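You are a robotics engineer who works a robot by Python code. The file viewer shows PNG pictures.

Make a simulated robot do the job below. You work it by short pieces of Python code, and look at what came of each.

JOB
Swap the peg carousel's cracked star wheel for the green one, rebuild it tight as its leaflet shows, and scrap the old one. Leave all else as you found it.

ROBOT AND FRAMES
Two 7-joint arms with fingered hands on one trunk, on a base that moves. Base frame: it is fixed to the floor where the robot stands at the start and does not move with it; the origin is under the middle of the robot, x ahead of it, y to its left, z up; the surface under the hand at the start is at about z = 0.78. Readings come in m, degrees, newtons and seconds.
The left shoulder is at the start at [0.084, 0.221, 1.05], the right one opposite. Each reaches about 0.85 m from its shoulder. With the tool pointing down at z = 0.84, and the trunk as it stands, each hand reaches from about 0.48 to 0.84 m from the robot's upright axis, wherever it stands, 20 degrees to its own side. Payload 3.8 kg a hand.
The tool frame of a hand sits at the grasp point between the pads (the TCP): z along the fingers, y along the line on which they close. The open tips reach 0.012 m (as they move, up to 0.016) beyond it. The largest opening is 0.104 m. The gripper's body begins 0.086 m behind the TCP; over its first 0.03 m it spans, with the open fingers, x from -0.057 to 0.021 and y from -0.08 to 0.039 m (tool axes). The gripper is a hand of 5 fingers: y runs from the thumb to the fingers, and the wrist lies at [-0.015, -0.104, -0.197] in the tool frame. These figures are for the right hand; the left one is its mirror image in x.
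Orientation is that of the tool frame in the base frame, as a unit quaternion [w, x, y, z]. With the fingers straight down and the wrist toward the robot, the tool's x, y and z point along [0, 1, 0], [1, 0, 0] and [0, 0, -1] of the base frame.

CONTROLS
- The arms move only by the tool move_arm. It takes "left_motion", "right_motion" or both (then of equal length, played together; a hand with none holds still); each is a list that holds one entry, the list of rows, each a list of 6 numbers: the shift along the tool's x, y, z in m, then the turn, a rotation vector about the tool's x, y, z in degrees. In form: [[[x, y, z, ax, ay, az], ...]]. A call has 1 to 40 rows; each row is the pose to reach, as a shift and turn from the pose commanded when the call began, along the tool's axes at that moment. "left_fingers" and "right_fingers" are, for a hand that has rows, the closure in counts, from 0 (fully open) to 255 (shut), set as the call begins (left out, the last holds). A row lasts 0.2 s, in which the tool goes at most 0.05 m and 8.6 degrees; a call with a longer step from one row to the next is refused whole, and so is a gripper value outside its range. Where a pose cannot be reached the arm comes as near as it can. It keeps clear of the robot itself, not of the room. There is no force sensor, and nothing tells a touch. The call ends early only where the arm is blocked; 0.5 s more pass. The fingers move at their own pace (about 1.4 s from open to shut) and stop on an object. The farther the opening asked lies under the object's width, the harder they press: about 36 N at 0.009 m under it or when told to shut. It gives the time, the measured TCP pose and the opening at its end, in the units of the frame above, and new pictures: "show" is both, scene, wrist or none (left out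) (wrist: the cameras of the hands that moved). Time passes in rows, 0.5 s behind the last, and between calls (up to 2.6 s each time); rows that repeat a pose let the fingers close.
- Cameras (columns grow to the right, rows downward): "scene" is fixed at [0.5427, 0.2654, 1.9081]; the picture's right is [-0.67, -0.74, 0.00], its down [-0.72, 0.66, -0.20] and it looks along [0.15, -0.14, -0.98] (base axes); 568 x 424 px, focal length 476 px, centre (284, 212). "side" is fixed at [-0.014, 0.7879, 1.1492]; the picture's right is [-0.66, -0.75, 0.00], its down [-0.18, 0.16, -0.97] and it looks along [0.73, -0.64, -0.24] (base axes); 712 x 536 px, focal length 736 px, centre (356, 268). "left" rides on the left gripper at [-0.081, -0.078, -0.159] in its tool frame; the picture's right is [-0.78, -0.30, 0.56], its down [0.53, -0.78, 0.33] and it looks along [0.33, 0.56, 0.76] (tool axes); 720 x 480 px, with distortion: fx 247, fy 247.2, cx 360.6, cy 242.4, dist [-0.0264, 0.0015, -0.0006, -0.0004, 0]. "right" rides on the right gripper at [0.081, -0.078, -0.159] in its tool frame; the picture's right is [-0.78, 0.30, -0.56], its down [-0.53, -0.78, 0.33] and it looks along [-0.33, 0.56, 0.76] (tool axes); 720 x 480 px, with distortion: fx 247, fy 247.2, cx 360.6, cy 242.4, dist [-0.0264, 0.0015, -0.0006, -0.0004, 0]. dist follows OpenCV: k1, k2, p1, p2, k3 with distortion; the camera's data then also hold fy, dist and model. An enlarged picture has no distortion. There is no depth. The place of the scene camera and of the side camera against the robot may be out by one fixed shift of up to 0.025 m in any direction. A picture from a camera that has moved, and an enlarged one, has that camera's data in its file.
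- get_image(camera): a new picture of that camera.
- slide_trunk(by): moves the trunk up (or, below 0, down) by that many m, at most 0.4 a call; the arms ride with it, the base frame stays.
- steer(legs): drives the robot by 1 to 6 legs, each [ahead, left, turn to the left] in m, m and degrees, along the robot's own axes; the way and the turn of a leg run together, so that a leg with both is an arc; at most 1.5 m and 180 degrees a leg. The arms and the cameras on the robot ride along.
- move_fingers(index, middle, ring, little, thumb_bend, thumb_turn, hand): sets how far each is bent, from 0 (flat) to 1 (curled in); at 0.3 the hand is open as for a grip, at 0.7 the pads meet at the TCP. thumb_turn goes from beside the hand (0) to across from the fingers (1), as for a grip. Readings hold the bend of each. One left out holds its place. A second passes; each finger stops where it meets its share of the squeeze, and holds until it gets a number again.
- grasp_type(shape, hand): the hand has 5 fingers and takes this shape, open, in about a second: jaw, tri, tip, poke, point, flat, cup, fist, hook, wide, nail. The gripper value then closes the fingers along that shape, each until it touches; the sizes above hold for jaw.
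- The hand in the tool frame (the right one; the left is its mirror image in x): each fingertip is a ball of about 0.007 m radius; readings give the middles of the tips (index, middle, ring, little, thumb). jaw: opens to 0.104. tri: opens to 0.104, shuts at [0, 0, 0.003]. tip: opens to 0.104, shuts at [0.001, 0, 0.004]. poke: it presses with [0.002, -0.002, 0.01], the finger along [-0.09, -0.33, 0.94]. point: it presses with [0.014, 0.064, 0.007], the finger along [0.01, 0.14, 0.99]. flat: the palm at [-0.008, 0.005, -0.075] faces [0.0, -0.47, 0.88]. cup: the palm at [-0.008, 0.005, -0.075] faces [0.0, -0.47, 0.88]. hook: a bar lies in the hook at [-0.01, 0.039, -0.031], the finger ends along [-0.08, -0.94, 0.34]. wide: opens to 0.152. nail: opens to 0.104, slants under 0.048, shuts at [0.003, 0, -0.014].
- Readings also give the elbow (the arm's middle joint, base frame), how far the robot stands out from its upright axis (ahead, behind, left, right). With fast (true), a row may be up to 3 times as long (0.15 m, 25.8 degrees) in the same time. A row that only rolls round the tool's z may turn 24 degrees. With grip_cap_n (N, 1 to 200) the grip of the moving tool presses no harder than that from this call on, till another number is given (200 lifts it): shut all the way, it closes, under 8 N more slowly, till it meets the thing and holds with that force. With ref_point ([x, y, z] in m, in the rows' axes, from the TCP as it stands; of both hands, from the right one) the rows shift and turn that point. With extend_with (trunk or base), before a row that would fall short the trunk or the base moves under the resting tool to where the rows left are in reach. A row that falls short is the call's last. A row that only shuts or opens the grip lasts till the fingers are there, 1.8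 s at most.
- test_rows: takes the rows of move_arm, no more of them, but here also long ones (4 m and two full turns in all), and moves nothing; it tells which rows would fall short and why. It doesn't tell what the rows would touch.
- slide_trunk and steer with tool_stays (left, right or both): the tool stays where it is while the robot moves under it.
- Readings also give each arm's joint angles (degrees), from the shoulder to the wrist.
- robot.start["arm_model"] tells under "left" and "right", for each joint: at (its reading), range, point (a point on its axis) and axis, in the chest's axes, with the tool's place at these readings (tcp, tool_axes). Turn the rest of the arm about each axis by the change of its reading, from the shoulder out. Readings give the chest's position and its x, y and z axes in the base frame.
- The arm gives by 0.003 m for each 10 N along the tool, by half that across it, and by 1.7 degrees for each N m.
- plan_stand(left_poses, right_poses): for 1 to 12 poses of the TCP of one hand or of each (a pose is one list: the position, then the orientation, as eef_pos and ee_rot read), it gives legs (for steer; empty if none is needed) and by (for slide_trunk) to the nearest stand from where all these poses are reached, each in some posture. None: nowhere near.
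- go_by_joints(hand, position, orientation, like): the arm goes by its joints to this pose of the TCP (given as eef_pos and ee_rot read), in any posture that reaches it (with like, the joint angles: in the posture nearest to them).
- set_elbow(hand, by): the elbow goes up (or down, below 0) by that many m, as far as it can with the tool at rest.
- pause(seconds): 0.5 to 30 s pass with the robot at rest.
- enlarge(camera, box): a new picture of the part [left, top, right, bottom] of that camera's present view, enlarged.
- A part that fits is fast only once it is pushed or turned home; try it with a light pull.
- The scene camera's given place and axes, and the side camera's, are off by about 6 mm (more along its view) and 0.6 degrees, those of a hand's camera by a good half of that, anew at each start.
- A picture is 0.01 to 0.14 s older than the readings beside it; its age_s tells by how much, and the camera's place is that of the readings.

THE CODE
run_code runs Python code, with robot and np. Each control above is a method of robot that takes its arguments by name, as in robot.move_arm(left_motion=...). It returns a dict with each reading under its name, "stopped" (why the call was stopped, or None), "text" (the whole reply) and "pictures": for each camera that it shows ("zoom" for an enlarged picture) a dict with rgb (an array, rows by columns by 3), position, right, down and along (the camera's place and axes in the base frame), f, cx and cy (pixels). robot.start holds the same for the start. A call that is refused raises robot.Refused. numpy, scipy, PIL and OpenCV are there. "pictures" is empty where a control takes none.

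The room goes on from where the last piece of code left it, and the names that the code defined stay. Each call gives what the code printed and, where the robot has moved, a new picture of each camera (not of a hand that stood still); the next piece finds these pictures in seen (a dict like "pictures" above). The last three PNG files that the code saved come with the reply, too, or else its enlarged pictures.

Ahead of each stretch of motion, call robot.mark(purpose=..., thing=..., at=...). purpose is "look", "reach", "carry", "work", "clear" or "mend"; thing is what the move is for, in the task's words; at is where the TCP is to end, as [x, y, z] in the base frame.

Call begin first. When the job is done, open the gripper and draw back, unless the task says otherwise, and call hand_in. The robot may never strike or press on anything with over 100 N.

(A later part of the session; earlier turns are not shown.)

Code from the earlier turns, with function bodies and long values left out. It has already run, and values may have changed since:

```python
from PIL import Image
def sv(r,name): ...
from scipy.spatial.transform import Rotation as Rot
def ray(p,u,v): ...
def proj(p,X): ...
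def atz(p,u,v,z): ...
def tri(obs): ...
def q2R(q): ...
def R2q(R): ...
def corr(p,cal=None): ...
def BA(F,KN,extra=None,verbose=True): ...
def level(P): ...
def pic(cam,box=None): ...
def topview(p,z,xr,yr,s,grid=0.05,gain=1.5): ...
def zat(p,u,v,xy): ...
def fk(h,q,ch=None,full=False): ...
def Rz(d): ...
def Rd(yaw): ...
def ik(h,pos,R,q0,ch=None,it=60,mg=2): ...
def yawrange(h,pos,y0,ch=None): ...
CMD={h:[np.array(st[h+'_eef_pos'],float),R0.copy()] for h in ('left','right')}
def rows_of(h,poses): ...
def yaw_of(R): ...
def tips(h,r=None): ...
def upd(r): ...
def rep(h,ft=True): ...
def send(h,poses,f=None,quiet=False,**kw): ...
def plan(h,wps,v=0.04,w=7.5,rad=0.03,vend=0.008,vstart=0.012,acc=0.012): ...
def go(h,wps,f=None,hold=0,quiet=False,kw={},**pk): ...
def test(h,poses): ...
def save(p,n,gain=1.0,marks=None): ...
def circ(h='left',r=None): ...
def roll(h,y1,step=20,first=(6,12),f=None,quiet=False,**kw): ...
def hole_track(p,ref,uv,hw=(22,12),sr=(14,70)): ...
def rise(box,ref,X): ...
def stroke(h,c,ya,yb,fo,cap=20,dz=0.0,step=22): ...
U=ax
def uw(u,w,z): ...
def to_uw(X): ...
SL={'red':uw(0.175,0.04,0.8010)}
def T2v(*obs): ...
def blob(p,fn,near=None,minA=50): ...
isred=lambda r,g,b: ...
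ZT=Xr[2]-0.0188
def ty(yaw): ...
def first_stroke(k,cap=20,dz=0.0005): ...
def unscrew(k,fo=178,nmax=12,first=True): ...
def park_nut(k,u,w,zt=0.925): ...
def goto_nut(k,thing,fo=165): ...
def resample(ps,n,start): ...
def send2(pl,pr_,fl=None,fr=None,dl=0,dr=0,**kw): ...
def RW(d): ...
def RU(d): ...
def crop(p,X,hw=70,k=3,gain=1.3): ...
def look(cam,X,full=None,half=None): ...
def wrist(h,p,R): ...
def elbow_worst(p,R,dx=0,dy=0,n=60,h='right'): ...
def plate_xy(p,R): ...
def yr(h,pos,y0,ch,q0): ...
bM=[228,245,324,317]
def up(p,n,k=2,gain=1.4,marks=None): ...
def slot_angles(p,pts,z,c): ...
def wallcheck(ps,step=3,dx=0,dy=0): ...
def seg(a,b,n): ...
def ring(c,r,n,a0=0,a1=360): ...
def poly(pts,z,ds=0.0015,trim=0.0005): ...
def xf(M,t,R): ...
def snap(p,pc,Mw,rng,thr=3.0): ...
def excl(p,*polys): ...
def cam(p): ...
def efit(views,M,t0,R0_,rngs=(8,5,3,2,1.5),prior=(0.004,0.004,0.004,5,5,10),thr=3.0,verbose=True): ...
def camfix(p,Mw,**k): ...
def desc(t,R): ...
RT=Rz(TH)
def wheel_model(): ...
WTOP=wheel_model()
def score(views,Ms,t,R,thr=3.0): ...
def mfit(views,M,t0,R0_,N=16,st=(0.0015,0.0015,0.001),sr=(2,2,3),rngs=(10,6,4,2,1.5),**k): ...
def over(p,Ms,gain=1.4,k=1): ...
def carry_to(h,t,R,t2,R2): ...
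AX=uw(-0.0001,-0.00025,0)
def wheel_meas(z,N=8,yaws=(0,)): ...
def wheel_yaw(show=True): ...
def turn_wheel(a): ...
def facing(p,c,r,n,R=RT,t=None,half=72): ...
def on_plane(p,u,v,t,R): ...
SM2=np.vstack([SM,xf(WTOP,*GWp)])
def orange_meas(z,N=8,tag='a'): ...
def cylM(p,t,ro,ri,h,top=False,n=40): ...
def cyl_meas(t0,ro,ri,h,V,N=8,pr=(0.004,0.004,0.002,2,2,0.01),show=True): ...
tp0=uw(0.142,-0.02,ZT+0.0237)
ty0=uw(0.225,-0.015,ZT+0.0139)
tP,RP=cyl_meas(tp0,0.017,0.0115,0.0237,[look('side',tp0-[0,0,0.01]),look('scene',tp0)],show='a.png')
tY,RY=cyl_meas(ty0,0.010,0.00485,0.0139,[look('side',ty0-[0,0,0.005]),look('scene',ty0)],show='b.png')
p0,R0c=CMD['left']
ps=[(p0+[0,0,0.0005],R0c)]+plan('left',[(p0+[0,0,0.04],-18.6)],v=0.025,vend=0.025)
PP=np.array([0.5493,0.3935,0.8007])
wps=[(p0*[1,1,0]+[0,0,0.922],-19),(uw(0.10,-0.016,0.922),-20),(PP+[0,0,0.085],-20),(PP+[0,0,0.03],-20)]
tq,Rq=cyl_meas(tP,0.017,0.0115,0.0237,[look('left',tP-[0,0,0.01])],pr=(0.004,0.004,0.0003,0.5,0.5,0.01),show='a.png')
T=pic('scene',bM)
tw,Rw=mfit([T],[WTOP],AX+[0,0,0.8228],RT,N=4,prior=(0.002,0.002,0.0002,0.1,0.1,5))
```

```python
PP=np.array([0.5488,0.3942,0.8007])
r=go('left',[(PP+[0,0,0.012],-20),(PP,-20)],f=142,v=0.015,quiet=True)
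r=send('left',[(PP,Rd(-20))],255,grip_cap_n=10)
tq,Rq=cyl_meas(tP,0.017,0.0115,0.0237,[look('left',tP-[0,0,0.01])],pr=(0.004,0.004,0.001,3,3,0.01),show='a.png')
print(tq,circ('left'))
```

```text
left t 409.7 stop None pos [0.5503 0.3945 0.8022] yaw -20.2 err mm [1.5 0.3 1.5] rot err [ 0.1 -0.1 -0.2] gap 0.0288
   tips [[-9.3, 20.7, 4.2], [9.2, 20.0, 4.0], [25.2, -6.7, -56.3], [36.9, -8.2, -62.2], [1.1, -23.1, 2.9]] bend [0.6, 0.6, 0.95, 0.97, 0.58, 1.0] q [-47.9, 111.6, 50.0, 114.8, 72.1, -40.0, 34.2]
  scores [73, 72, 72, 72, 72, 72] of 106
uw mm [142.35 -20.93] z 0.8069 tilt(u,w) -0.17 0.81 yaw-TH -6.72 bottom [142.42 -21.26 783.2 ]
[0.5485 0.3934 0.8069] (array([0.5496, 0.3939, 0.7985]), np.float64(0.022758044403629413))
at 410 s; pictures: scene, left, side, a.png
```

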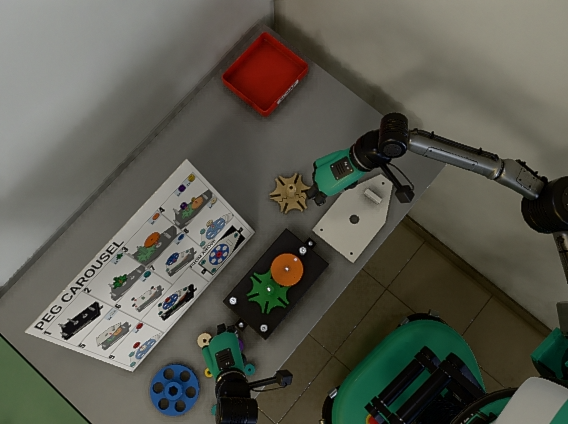

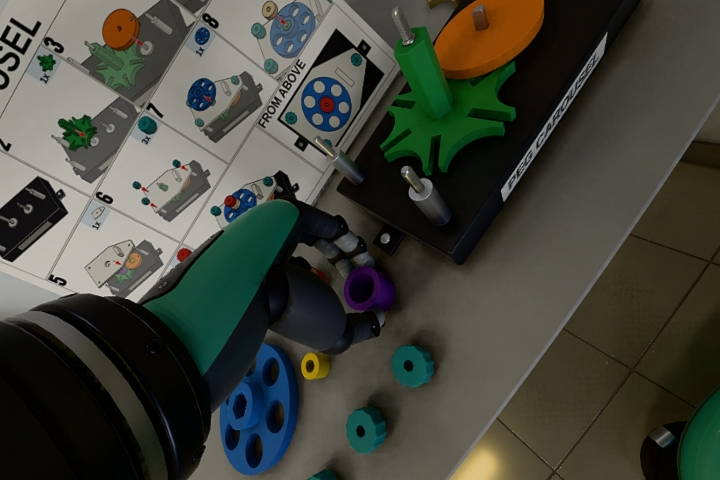

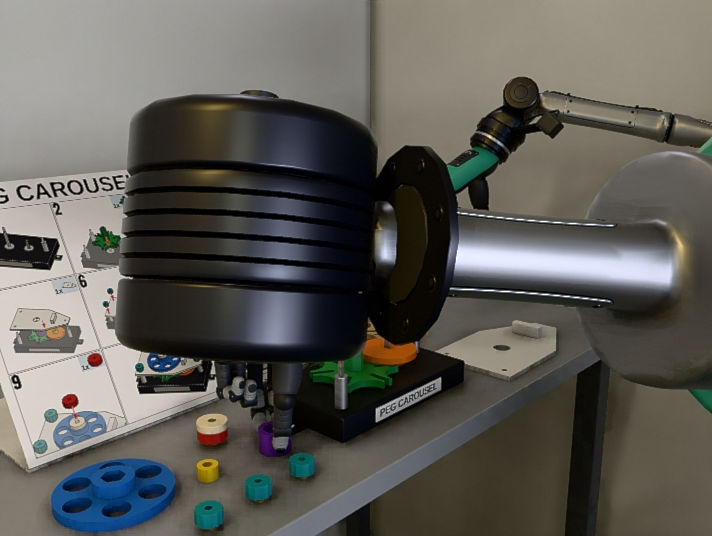

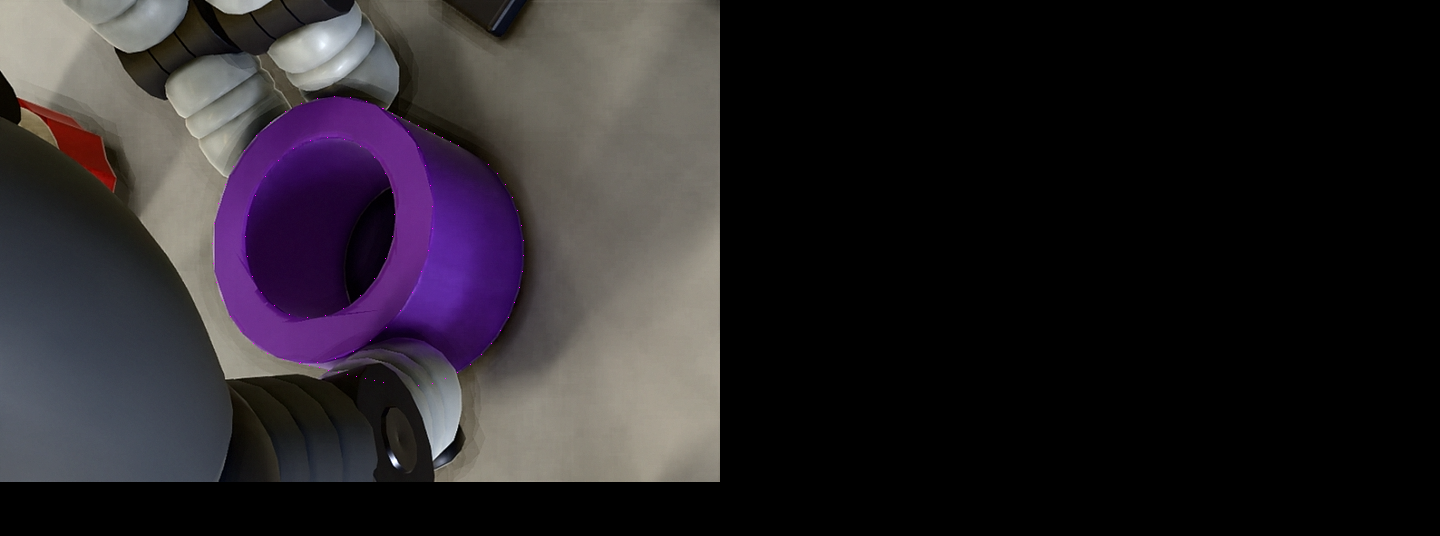

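```python
offP=tP-CMD['left'][0];offP[2]=0.0049
YP=-4
c=AX-Rz(YP+20)@(offP*[1,1,0])*0.5
robot.mark(purpose='carry',thing='purple spacer',at=[float(c[0]),float(c[1]),0.842])
wps=[(PP+[0,0,0.10],-18),(uw(0.075,-0.008,0.932),-11),(c+[0,0,0.932],YP),(c+[0,0,0.900],YP,0.015)]
test('left',plan('left',wps))
r=go('left',wps,rad=0.02)
def hm(t0,ro,ri,h,cams=('left','side','right'),SMx=None,N=8,half=None,pr=(0.004,0.004,0.002,3,3,0.01)):
    V=[]
    for cn in cams:
        if cn in('left','right'):
            if SMx is not None:
                Lw=look(cn,AX+[0,0,0.84]-0.02*U,half=150 if cn=='left' else 95);f=camfix(Lw,SMx,rngs=(5,3,2),verbose=False);print(cn,f)
            p=look(cn,np.array(t0)-[0,0,h/2],half=half)
            if SMx is not None:
                pc=corr(p);p['_pc']=dict(Lw['_pc'],f=pc['f'],cx=pc['cx'],cy=pc['cy'])
        else: p=look(cn,np.array(t0)-[0,0,h/2])
        V.append(p)
    return cyl_meas(t0,ro,ri,h,V,N=N,pr=pr),V
(t,R),V=hm(AX+[0,0,0.9049],0.017,0.0115,0.0237,SMx=SM2)
```

```text
every row is in reach
left fingertips at the last pose, as now bent (base frame): [[0.605, 0.244, 0.896], [0.608, 0.262, 0.896], [0.581, 0.279, 0.956], [0.581, 0.29, 0.962], [0.563, 0.256, 0.897]]
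left t 412.1 stop None pos [0.5858 0.2556 0.8985] yaw -4.1 err mm [ 0.3  1.2 -1.5] rot err [ 0.2 -0.3 -0.1] gap 0.0259
   tips [[-7.8, 19.8, 4.1], [9.0, 19.8, 3.5], [24.4, -4.0, -66.4], [36.2, -5.3, -71.0], [0.4, -21.9, 2.8]] bend [0.6, 0.6, 1.0, 1.0, 0.59, 1.0] q [-42.1, 140.8, 58.8, 108.1, 75.7, -57.1, 70.0]
left (array([ 0.77, -0.95,  0.27]), array([-0.03, -0.66, -0.09]))
right (array([-0.75, -2.26,  1.39]), array([-0.27, -0.52, -0.15]))
  scores [149, 148, 148, 147, 146, 146] of 318
uw mm [ 0.53 -0.04] z 0.9038 tilt(u,w) -2.11 0.44 yaw-TH -6.71 bottom [  1.4   -0.22 880.08]
at 412 s; pictures: scene, left, side, a.png
```

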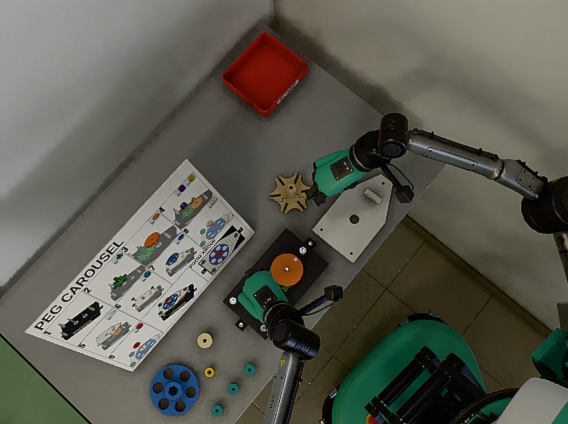

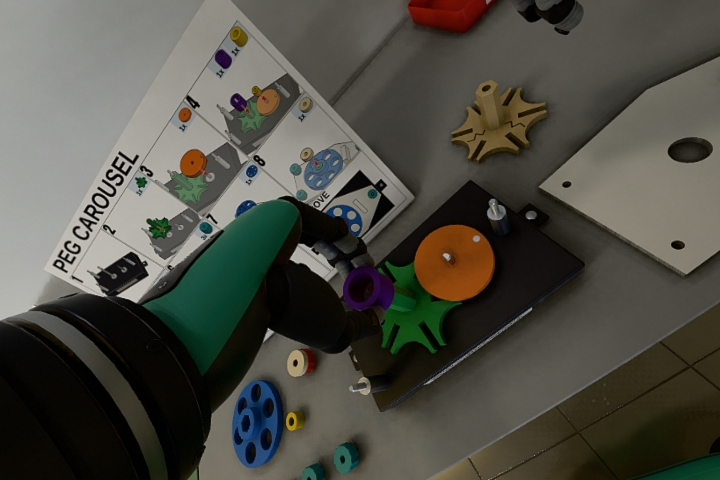

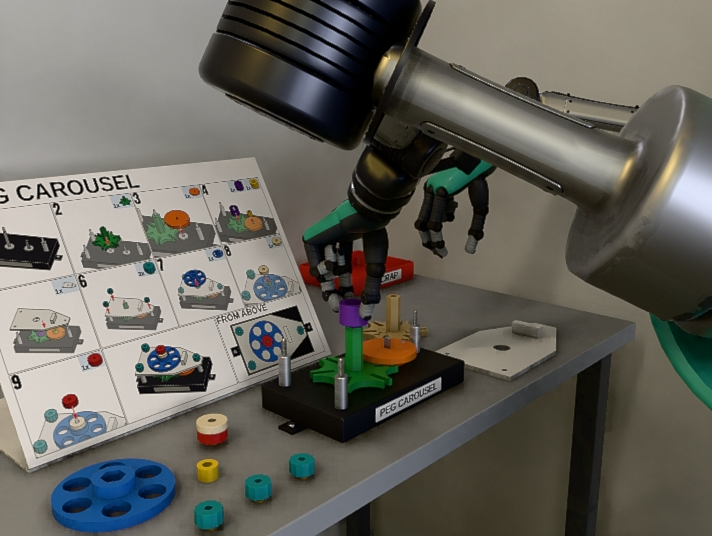

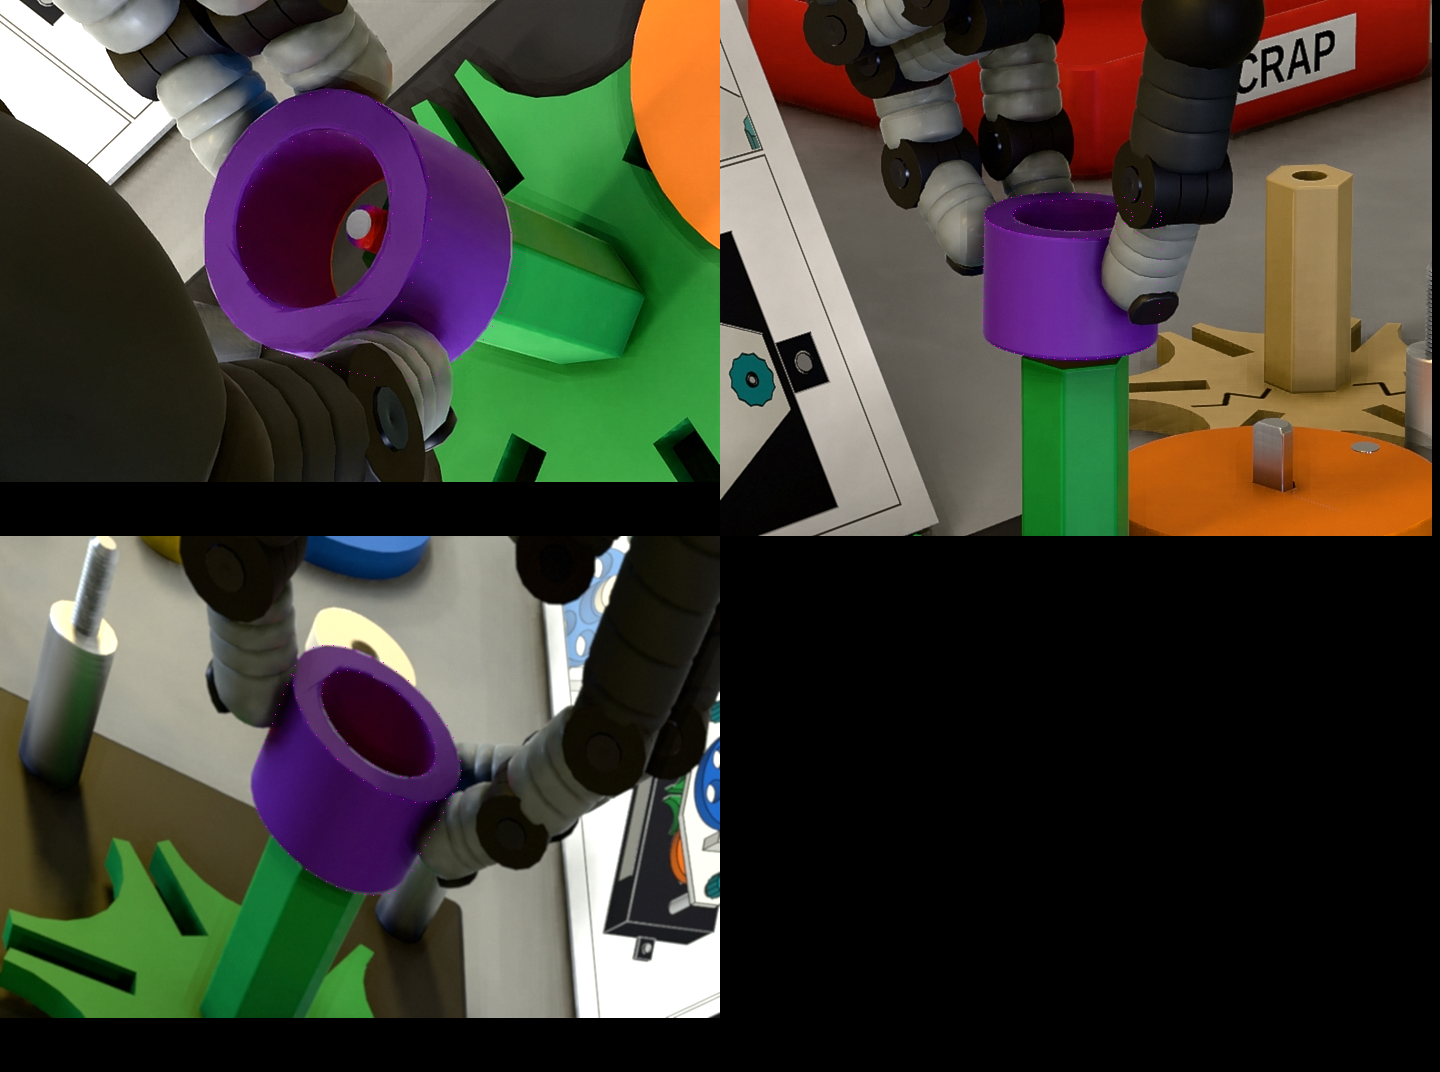

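```python
def level(R,k=1.0): return Rot.from_rotvec(np.cross(R[:,2],[0,0,1])*k).as_matrix()@R
pn,Rn=carry_to('left',t,R,uw(-0.0001,-0.0001,0.9025),level(R,0.85))
robot.mark(purpose='carry',thing='purple spacer',at=[float(pn[0]),float(pn[1]),0.842])
r=send('left',[(pn,Rn),(pn+[0,0,-0.002],Rn),(pn+[0,0,-0.0065],Rn)])
(t,R),V=hm(AX+[0,0,0.896],0.017,0.0115,0.0237,SMx=SM2)
```

```text
left t 413.2 stop None pos [0.5862 0.2538 0.8939] yaw -4.3 err mm [0.7 0.1 1.6] rot err [ 0.3 -0.  -0.3] gap 0.0264
   tips [[-7.8, 19.8, 4.1], [9.0, 19.8, 3.5], [24.4, -4.0, -66.4], [36.2, -5.3, -71.0], [0.4, -21.9, 2.8]] bend [0.6, 0.6, 1.0, 1.0, 0.59, 1.0] q [-43.0, 139.9, 58.4, 108.8, 74.1, -55.1, 71.5]
left (array([ 1.03, -0.96,  0.36]), array([-0.02, -0.71, -0.15]))
right (array([-0.89, -2.5 ,  1.57]), array([-0.33, -0.51, -0.22]))
  scores [137, 136, 136, 136, 135, 135] of 318
uw mm [-0.93  0.05] z 0.8967 tilt(u,w) -0.74 0.05 yaw-TH -6.72 bottom [ -0.63   0.03 873.  ]
at 413 s; pictures: scene, left, side, a.png
```

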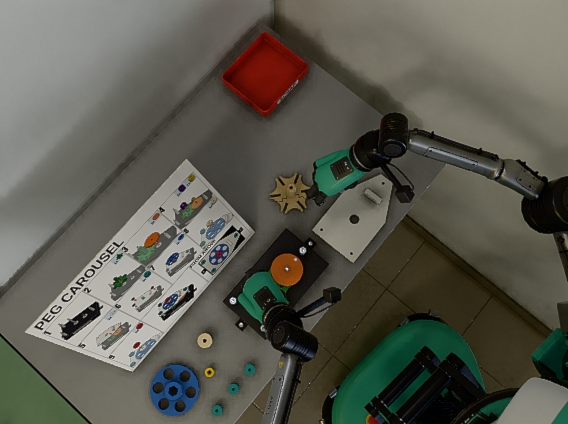

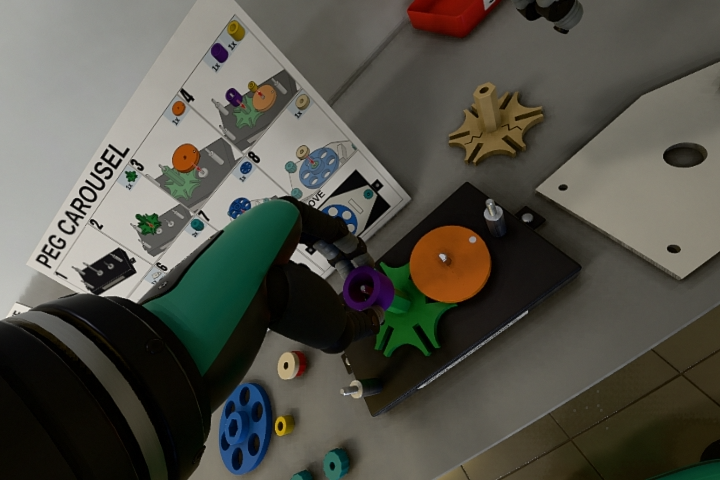

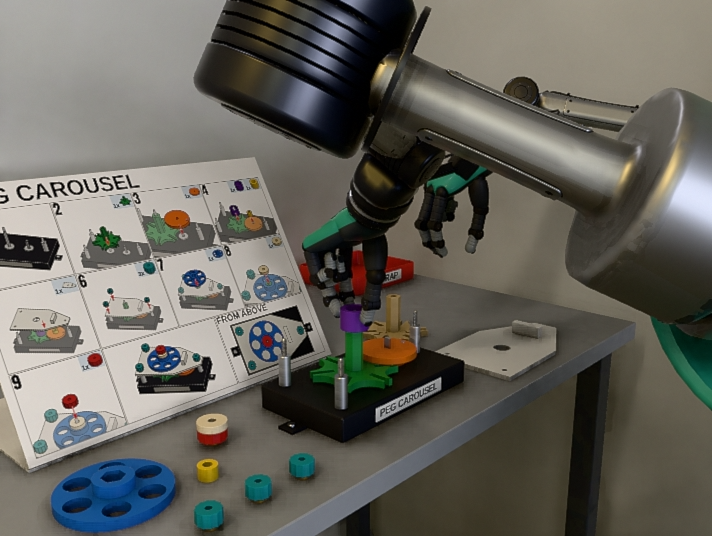

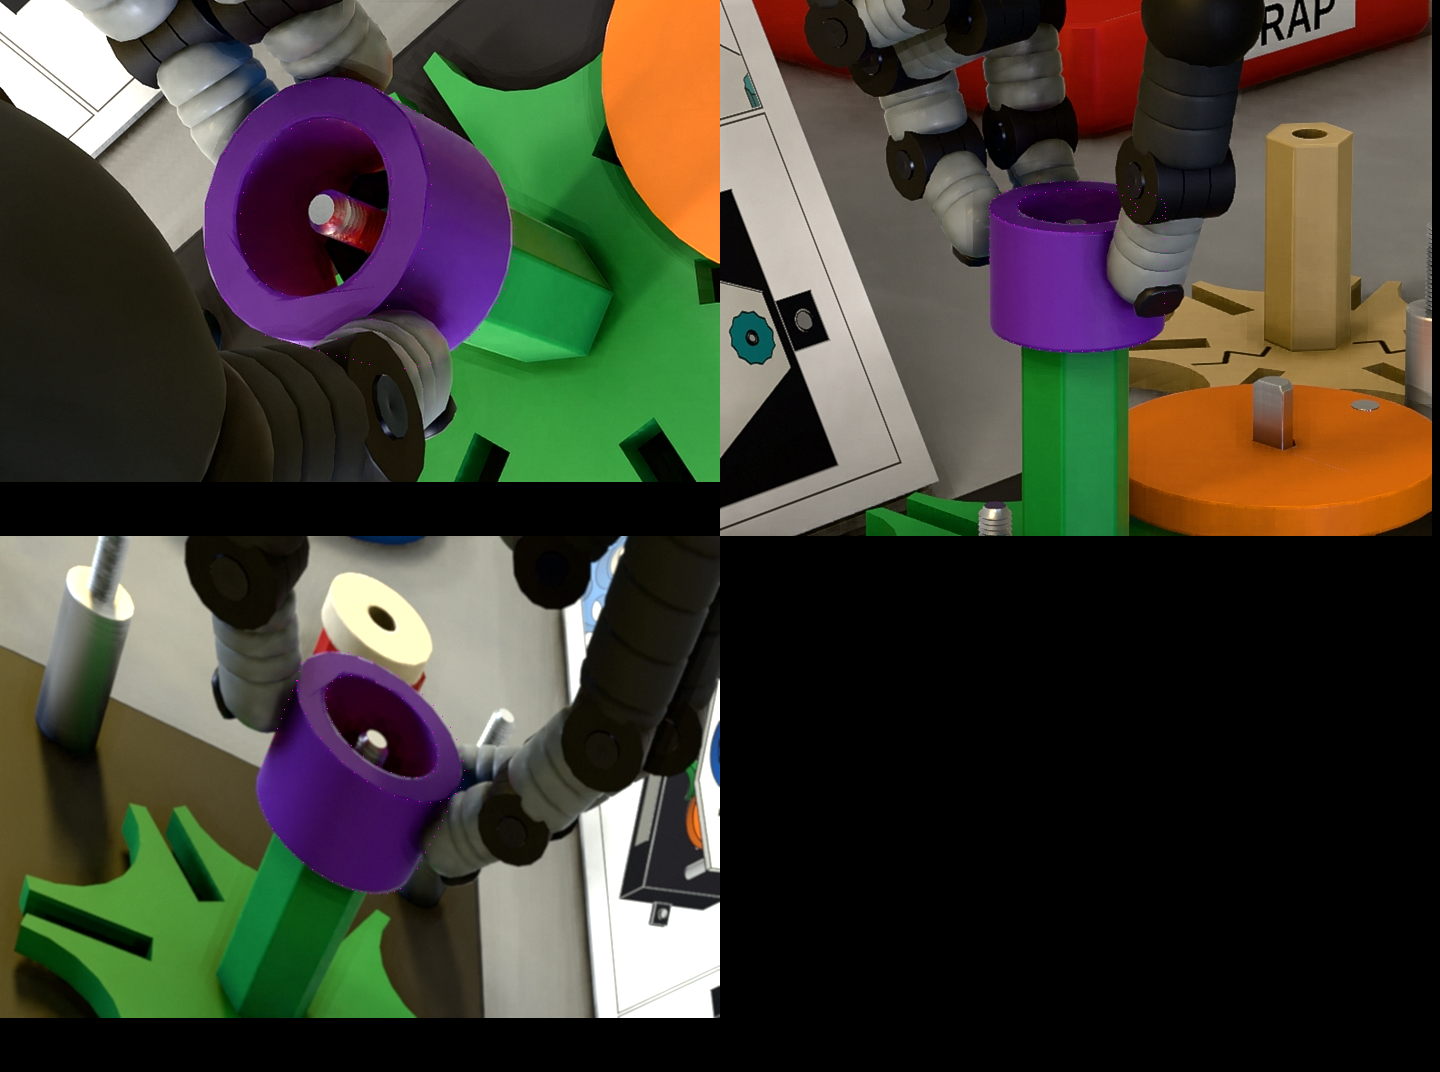

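```python
p0,R0c=CMD['left']
pe=p0+0.0005*U+[0,0,-0.0502]
r=go('left',[(p0+0.0005*U+[0,0,-0.01],R0c),(pe,R0c)],v=0.011,vend=0.004,vstart=0.006)
(t,R),V=hm(AX+[0,0,0.8465],0.017,0.0115,0.0237,SMx=SM2)
```

```text
left t 414.6 stop None pos [0.5859 0.2544 0.8414] yaw -4.1 err mm [ 0.4  0.2 -0.7] rot err [ 0.3 -0.  -0.1] gap 0.0256
   tips [[-8.2, 19.0, 4.0], [7.6, 20.2, 3.5], [24.4, -4.0, -66.4], [36.2, -5.3, -71.0], [-0.5, -23.3, 3.7]] bend [0.61, 0.61, 1.0, 1.0, 0.6, 1.0] q [-47.3, 141.1, 55.1, 109.1, 66.6, -51.4, 77.4]
left (array([-0.96, -1.53,  0.93]), array([ 0.77, -0.61,  0.45]))
right (array([-1.66, -2.81,  1.86]), array([-0.3 , -0.34,  0.02]))
  scores [130, 129, 129, 129, 129, 129] of 318
uw mm [-0.36  0.06] z 0.8468 tilt(u,w) 0.75 -0.52 yaw-TH -6.72 bottom [ -0.67   0.27 823.09]
at 415 s; pictures: scene, left, side, a.png
```

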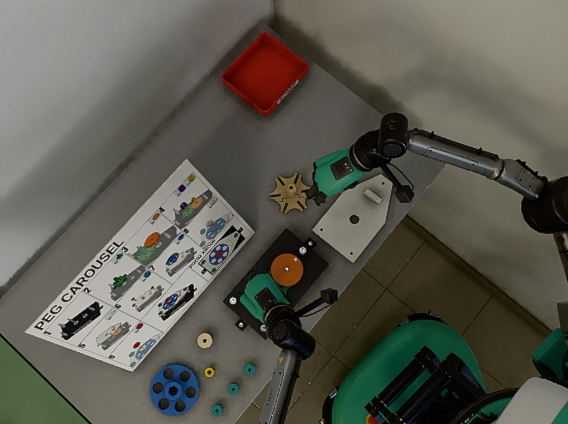

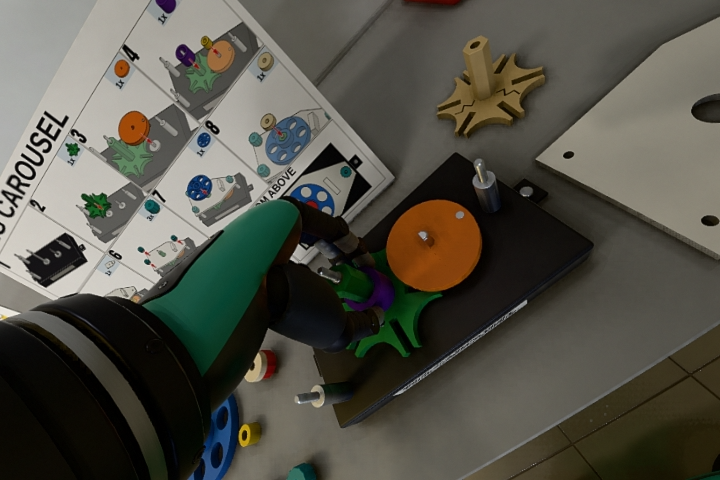

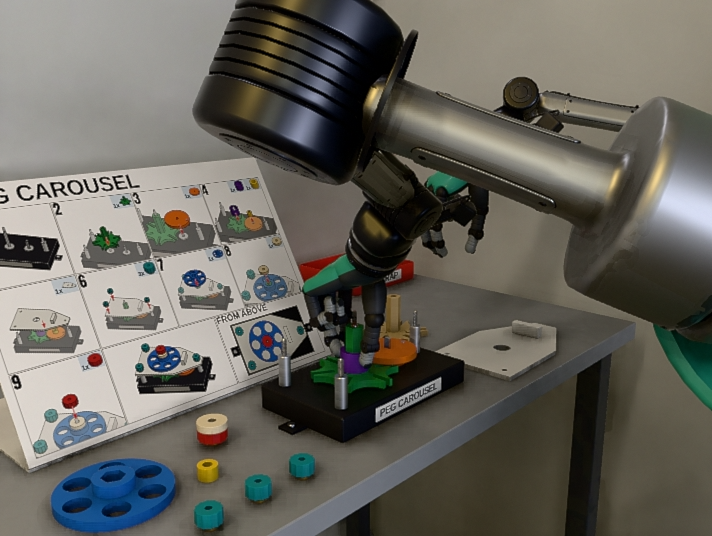

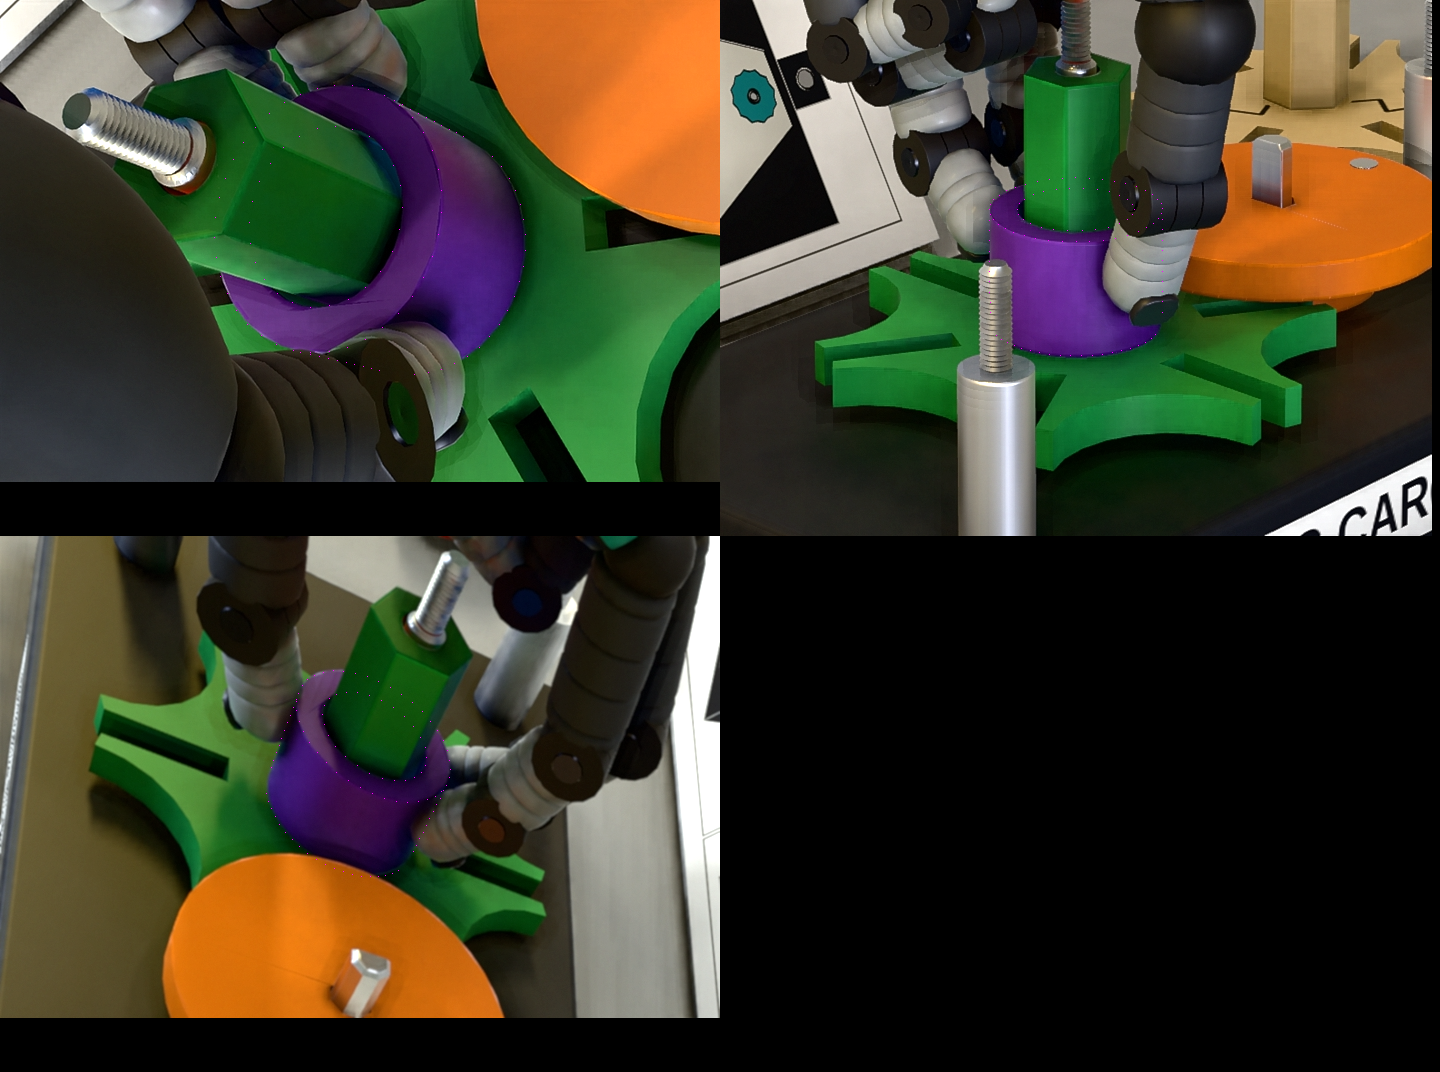

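```python
p0,R0c=CMD['left']
robot.mark(purpose='clear',thing='purple spacer',at=[float(p0[0]),float(p0[1]),0.905])
ps=[(p0,R0c)]+plan('left',[(p0+[0,0,0.063],-4)],v=0.025,vend=0.025)
r=send('left',ps,148,quiet=True)
PY=np.array([0.5440,0.4756,0.7935])
robot.mark(purpose='reach',thing='yellow spacer',at=PY.tolist())
wps=[(p0*[1,1,0]+[0,0,0.925],-4),(uw(0.12,-0.008,0.915),-3),(PY+[0,0,0.075],-2),(PY+[0,0,0.024],-2)]
test('left',plan('left',wps,vstart=0.02))
r=go('left',wps,f=172,vstart=0.02)
tq,Rq=cyl_meas(tY,0.010,0.00485,0.0139,[look('left',tY-[0,0,0.005])],pr=(0.004,0.004,0.0003,0.5,0.5,0.01),show='a.png')
print(tq,circ('left'))
```

```text
every row is in reach
left fingertips at the last pose, as now bent (base frame): [[0.573, 0.466, 0.814], [0.574, 0.483, 0.815], [0.539, 0.501, 0.873], [0.538, 0.512, 0.88], [0.515, 0.477, 0.815]]
left t 419.3 stop None pos [0.5466 0.4756 0.8177] yaw -2.1 err mm [2.6 0.  0.2] rot err [-0.1  0.1 -0.1] gap 0.0324
   tips [[-9.5, 24.0, 3.8], [7.7, 24.0, 4.3], [25.2, -6.6, -54.6], [35.9, -8.4, -62.2], [0.2, -25.0, 1.8]] bend [0.57, 0.57, 0.95, 0.96, 0.57, 1.0] q [-37.6, 102.2, 43.2, 115.7, 66.8, -48.5, 44.7]
  scores [85, 85, 85, 85, 85, 85] of 106
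uw mm [223.53 -14.06] z 0.7958 tilt(u,w) -0.19 -0.47 yaw-TH -6.73 bottom [223.57 -13.95 781.88]
[0.5458 0.4748 0.7958] (array([0.5468, 0.4747, 0.8144]), np.float64(0.02526479384748957))
at 419 s; pictures: scene, left, side, a.png
```

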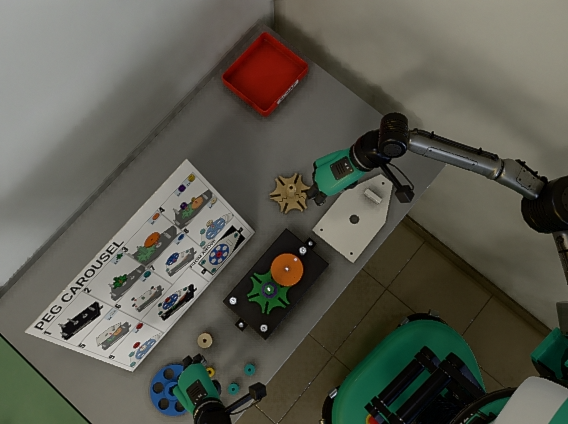

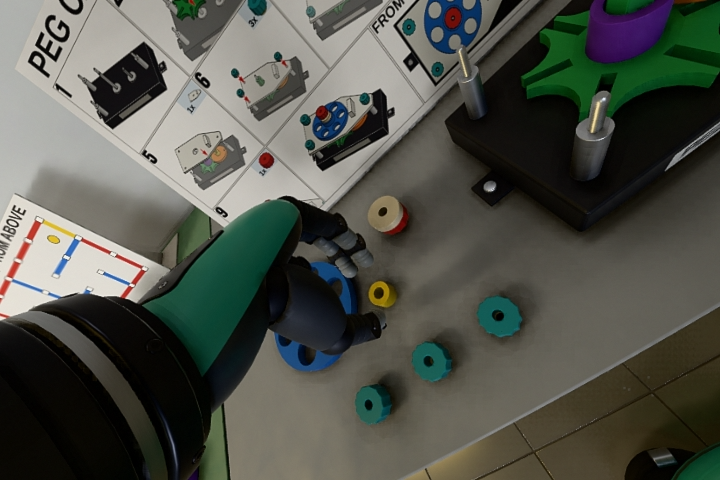

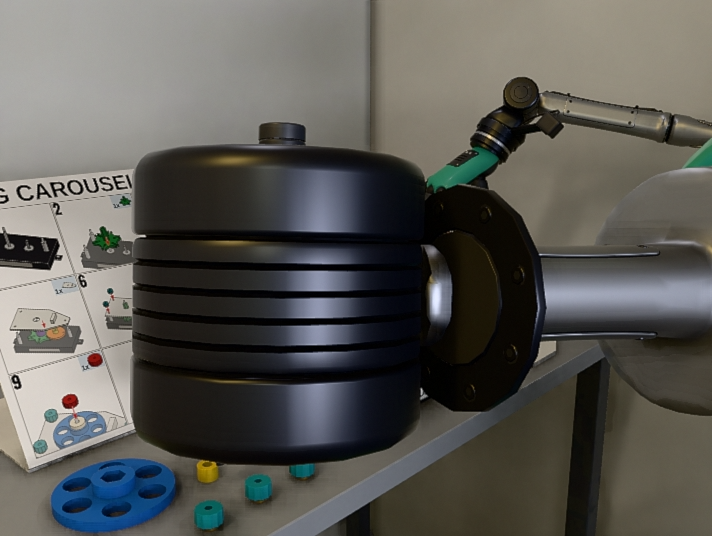

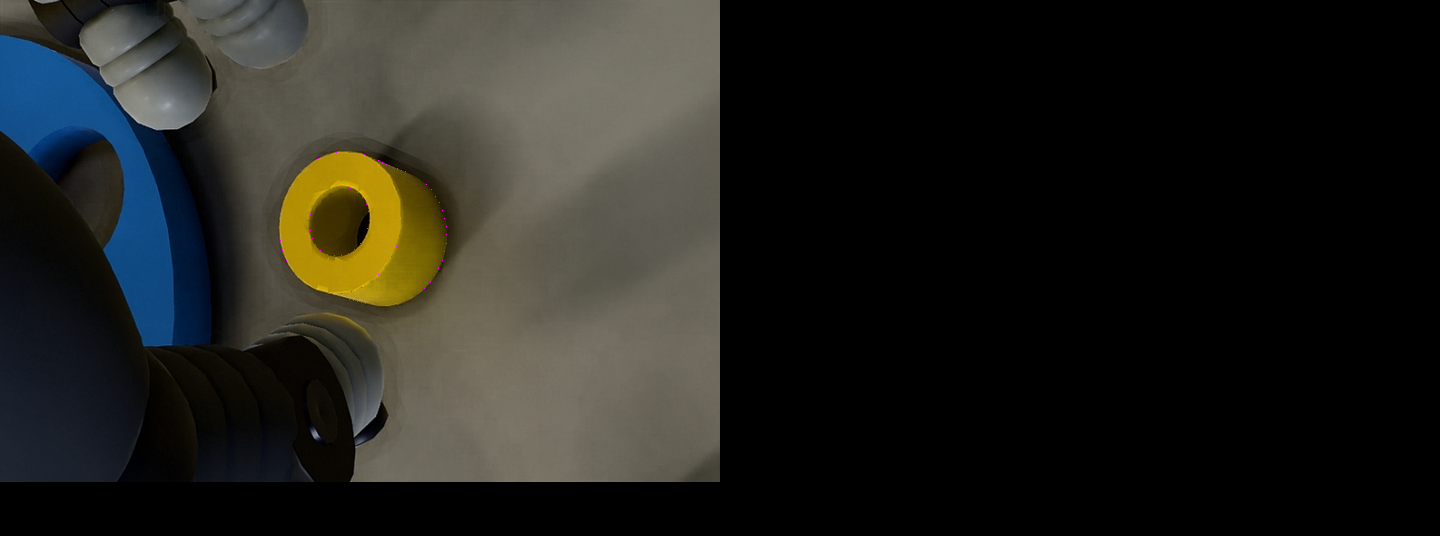

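```python
PY=np.array([0.5436,0.4756,0.7935])
r=go('left',[(PY+[0,0,0.010],-2),(PY,-2)],f=172,v=0.012,quiet=True)
r=send('left',[(PY,Rd(-2))],255,grip_cap_n=8)
tq,Rq=cyl_meas(tY,0.010,0.00485,0.0139,[look('left',tY-[0,0,0.005])],pr=(0.004,0.004,0.001,3,3,0.01),show='a.png')
print(tq,circ('left'))
```

```text
left t 421.7 stop None pos [0.5451 0.4766 0.7931] yaw -1.9 err mm [ 1.5  1.  -0.4] rot err [0.1 0.1 0.1] gap 0.0108
   tips [[-8.4, 12.2, 4.5], [8.7, 11.9, 3.9], [25.2, -7.9, -59.8], [36.2, -6.0, -66.5], [0.5, -14.8, 3.3]] bend [0.65, 0.66, 0.98, 0.99, 0.65, 1.0] q [-40.0, 103.1, 41.4, 115.3, 63.3, -45.2, 47.6]
  scores [60, 60, 60, 59, 59, 58] of 106
uw mm [223.92 -16.1 ] z 0.7956 tilt(u,w) -0.74 0.94 yaw-TH -6.71 bottom [224.1  -16.32 781.71]
[0.5437 0.475  0.7956] (array([0.5451, 0.4765, 0.7892]), np.float64(0.01479159103939948))
at 422 s; pictures: scene, left, side, a.png
```

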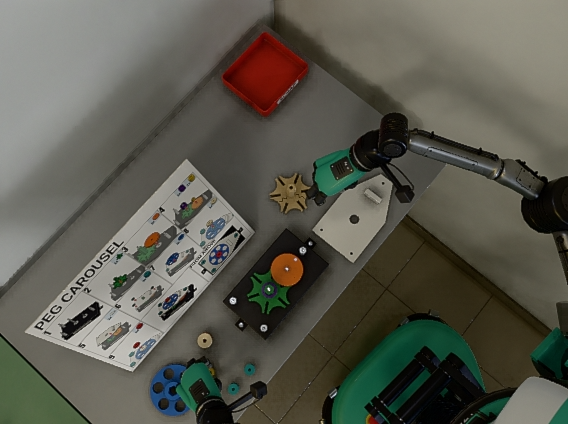

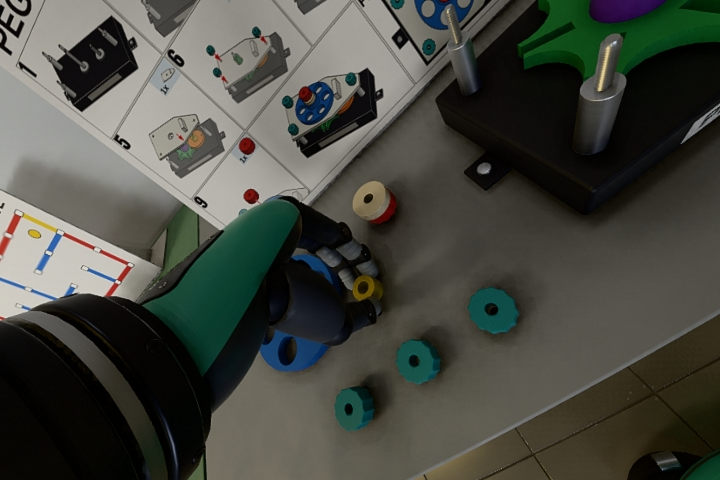

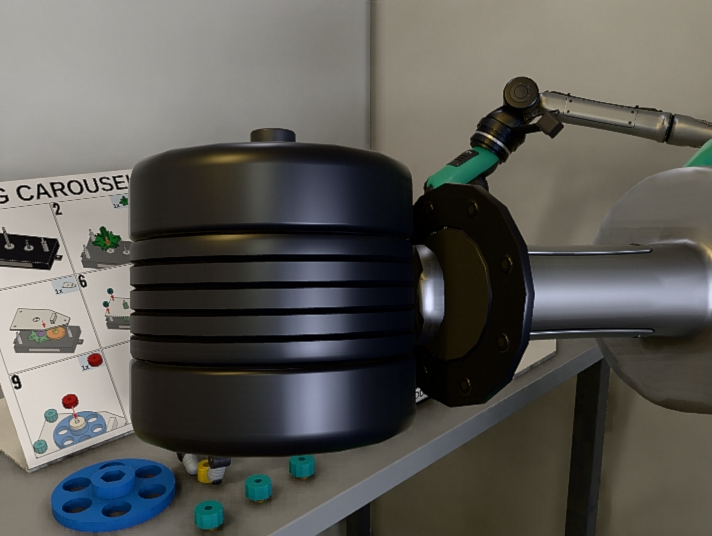

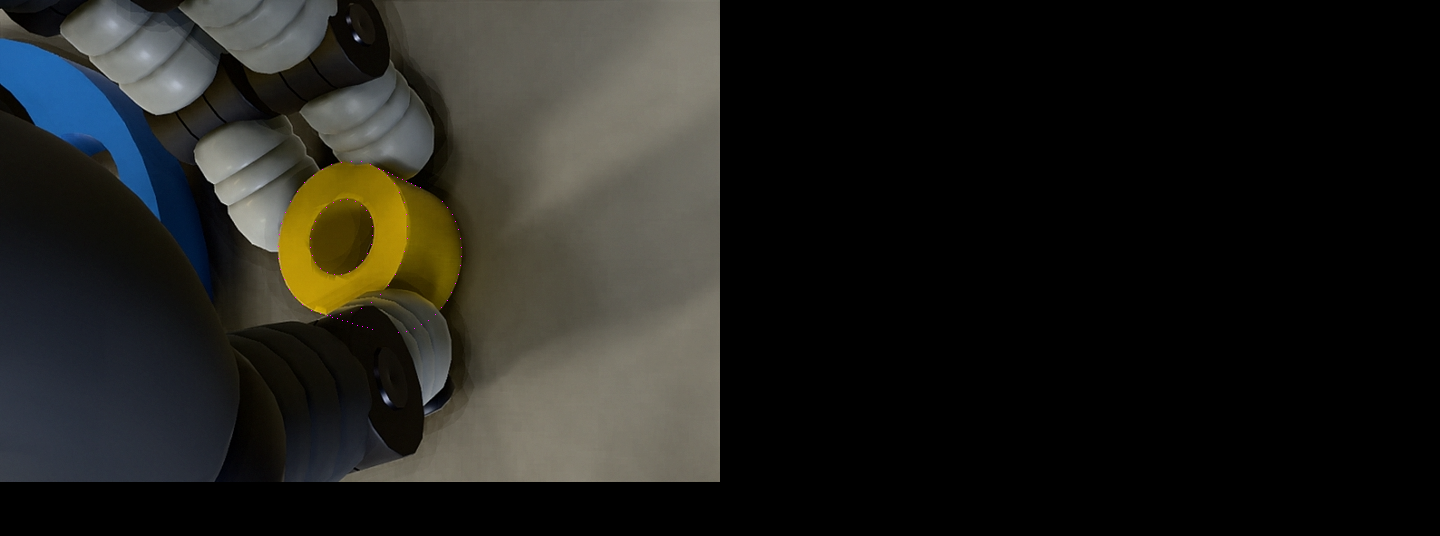

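```python
c=uw(-0.0603,0.0003,0)
robot.mark(purpose='carry',thing='yellow spacer',at=[float(c[0]),float(c[1]),0.8444])
wps=[(PY+[0,0,0.09],-4),(uw(0.09,-0.008,0.922),-14),(c+[0,0,0.922],-25),(c+[0,0,0.8615],-25,0.02)]
test('left',plan('left',wps))
r=go('left',wps,rad=0.022)
(t,R),V=hm(c+[0,0,0.8635],0.010,0.00485,0.0139,SMx=SM2)
```

```text
every row is in reach
left fingertips at the last pose, as now bent (base frame): [[0.601, 0.181, 0.857], [0.609, 0.198, 0.857], [0.598, 0.22, 0.921], [0.603, 0.23, 0.927], [0.58, 0.201, 0.858]]
left t 425.2 stop None pos [0.5933 0.194  0.8614] yaw -25.2 err mm [ 0.  -0.6 -0.1] rot err [ 0.1 -0.1 -0.2] gap 0.0094
   tips [[-9.4, 11.8, 5.4], [8.7, 11.9, 3.9], [24.6, -4.4, -65.0], [37.3, -6.6, -70.2], [0.5, -14.8, 3.3]] bend [0.65, 0.66, 1.0, 1.0, 0.65, 1.0] q [-49.6, 146.6, 60.7, 101.6, 79.3, -44.4, 50.5]
left (array([-0.15, -0.59,  0.05]), array([ 0.08,  0.62, -0.03]))
right (array([-1.43, -3.01,  1.96]), array([-0.4 , -0.28, -0.02]))
  scores [153, 151, 151, 151, 151, 151] of 318
uw mm [-60.22  -0.06] z 0.8638 tilt(u,w) -3.32 -0.33 yaw-TH -6.72 bottom [-59.41   0.02 849.94]
at 425 s; pictures: scene, left, side, a.png
```

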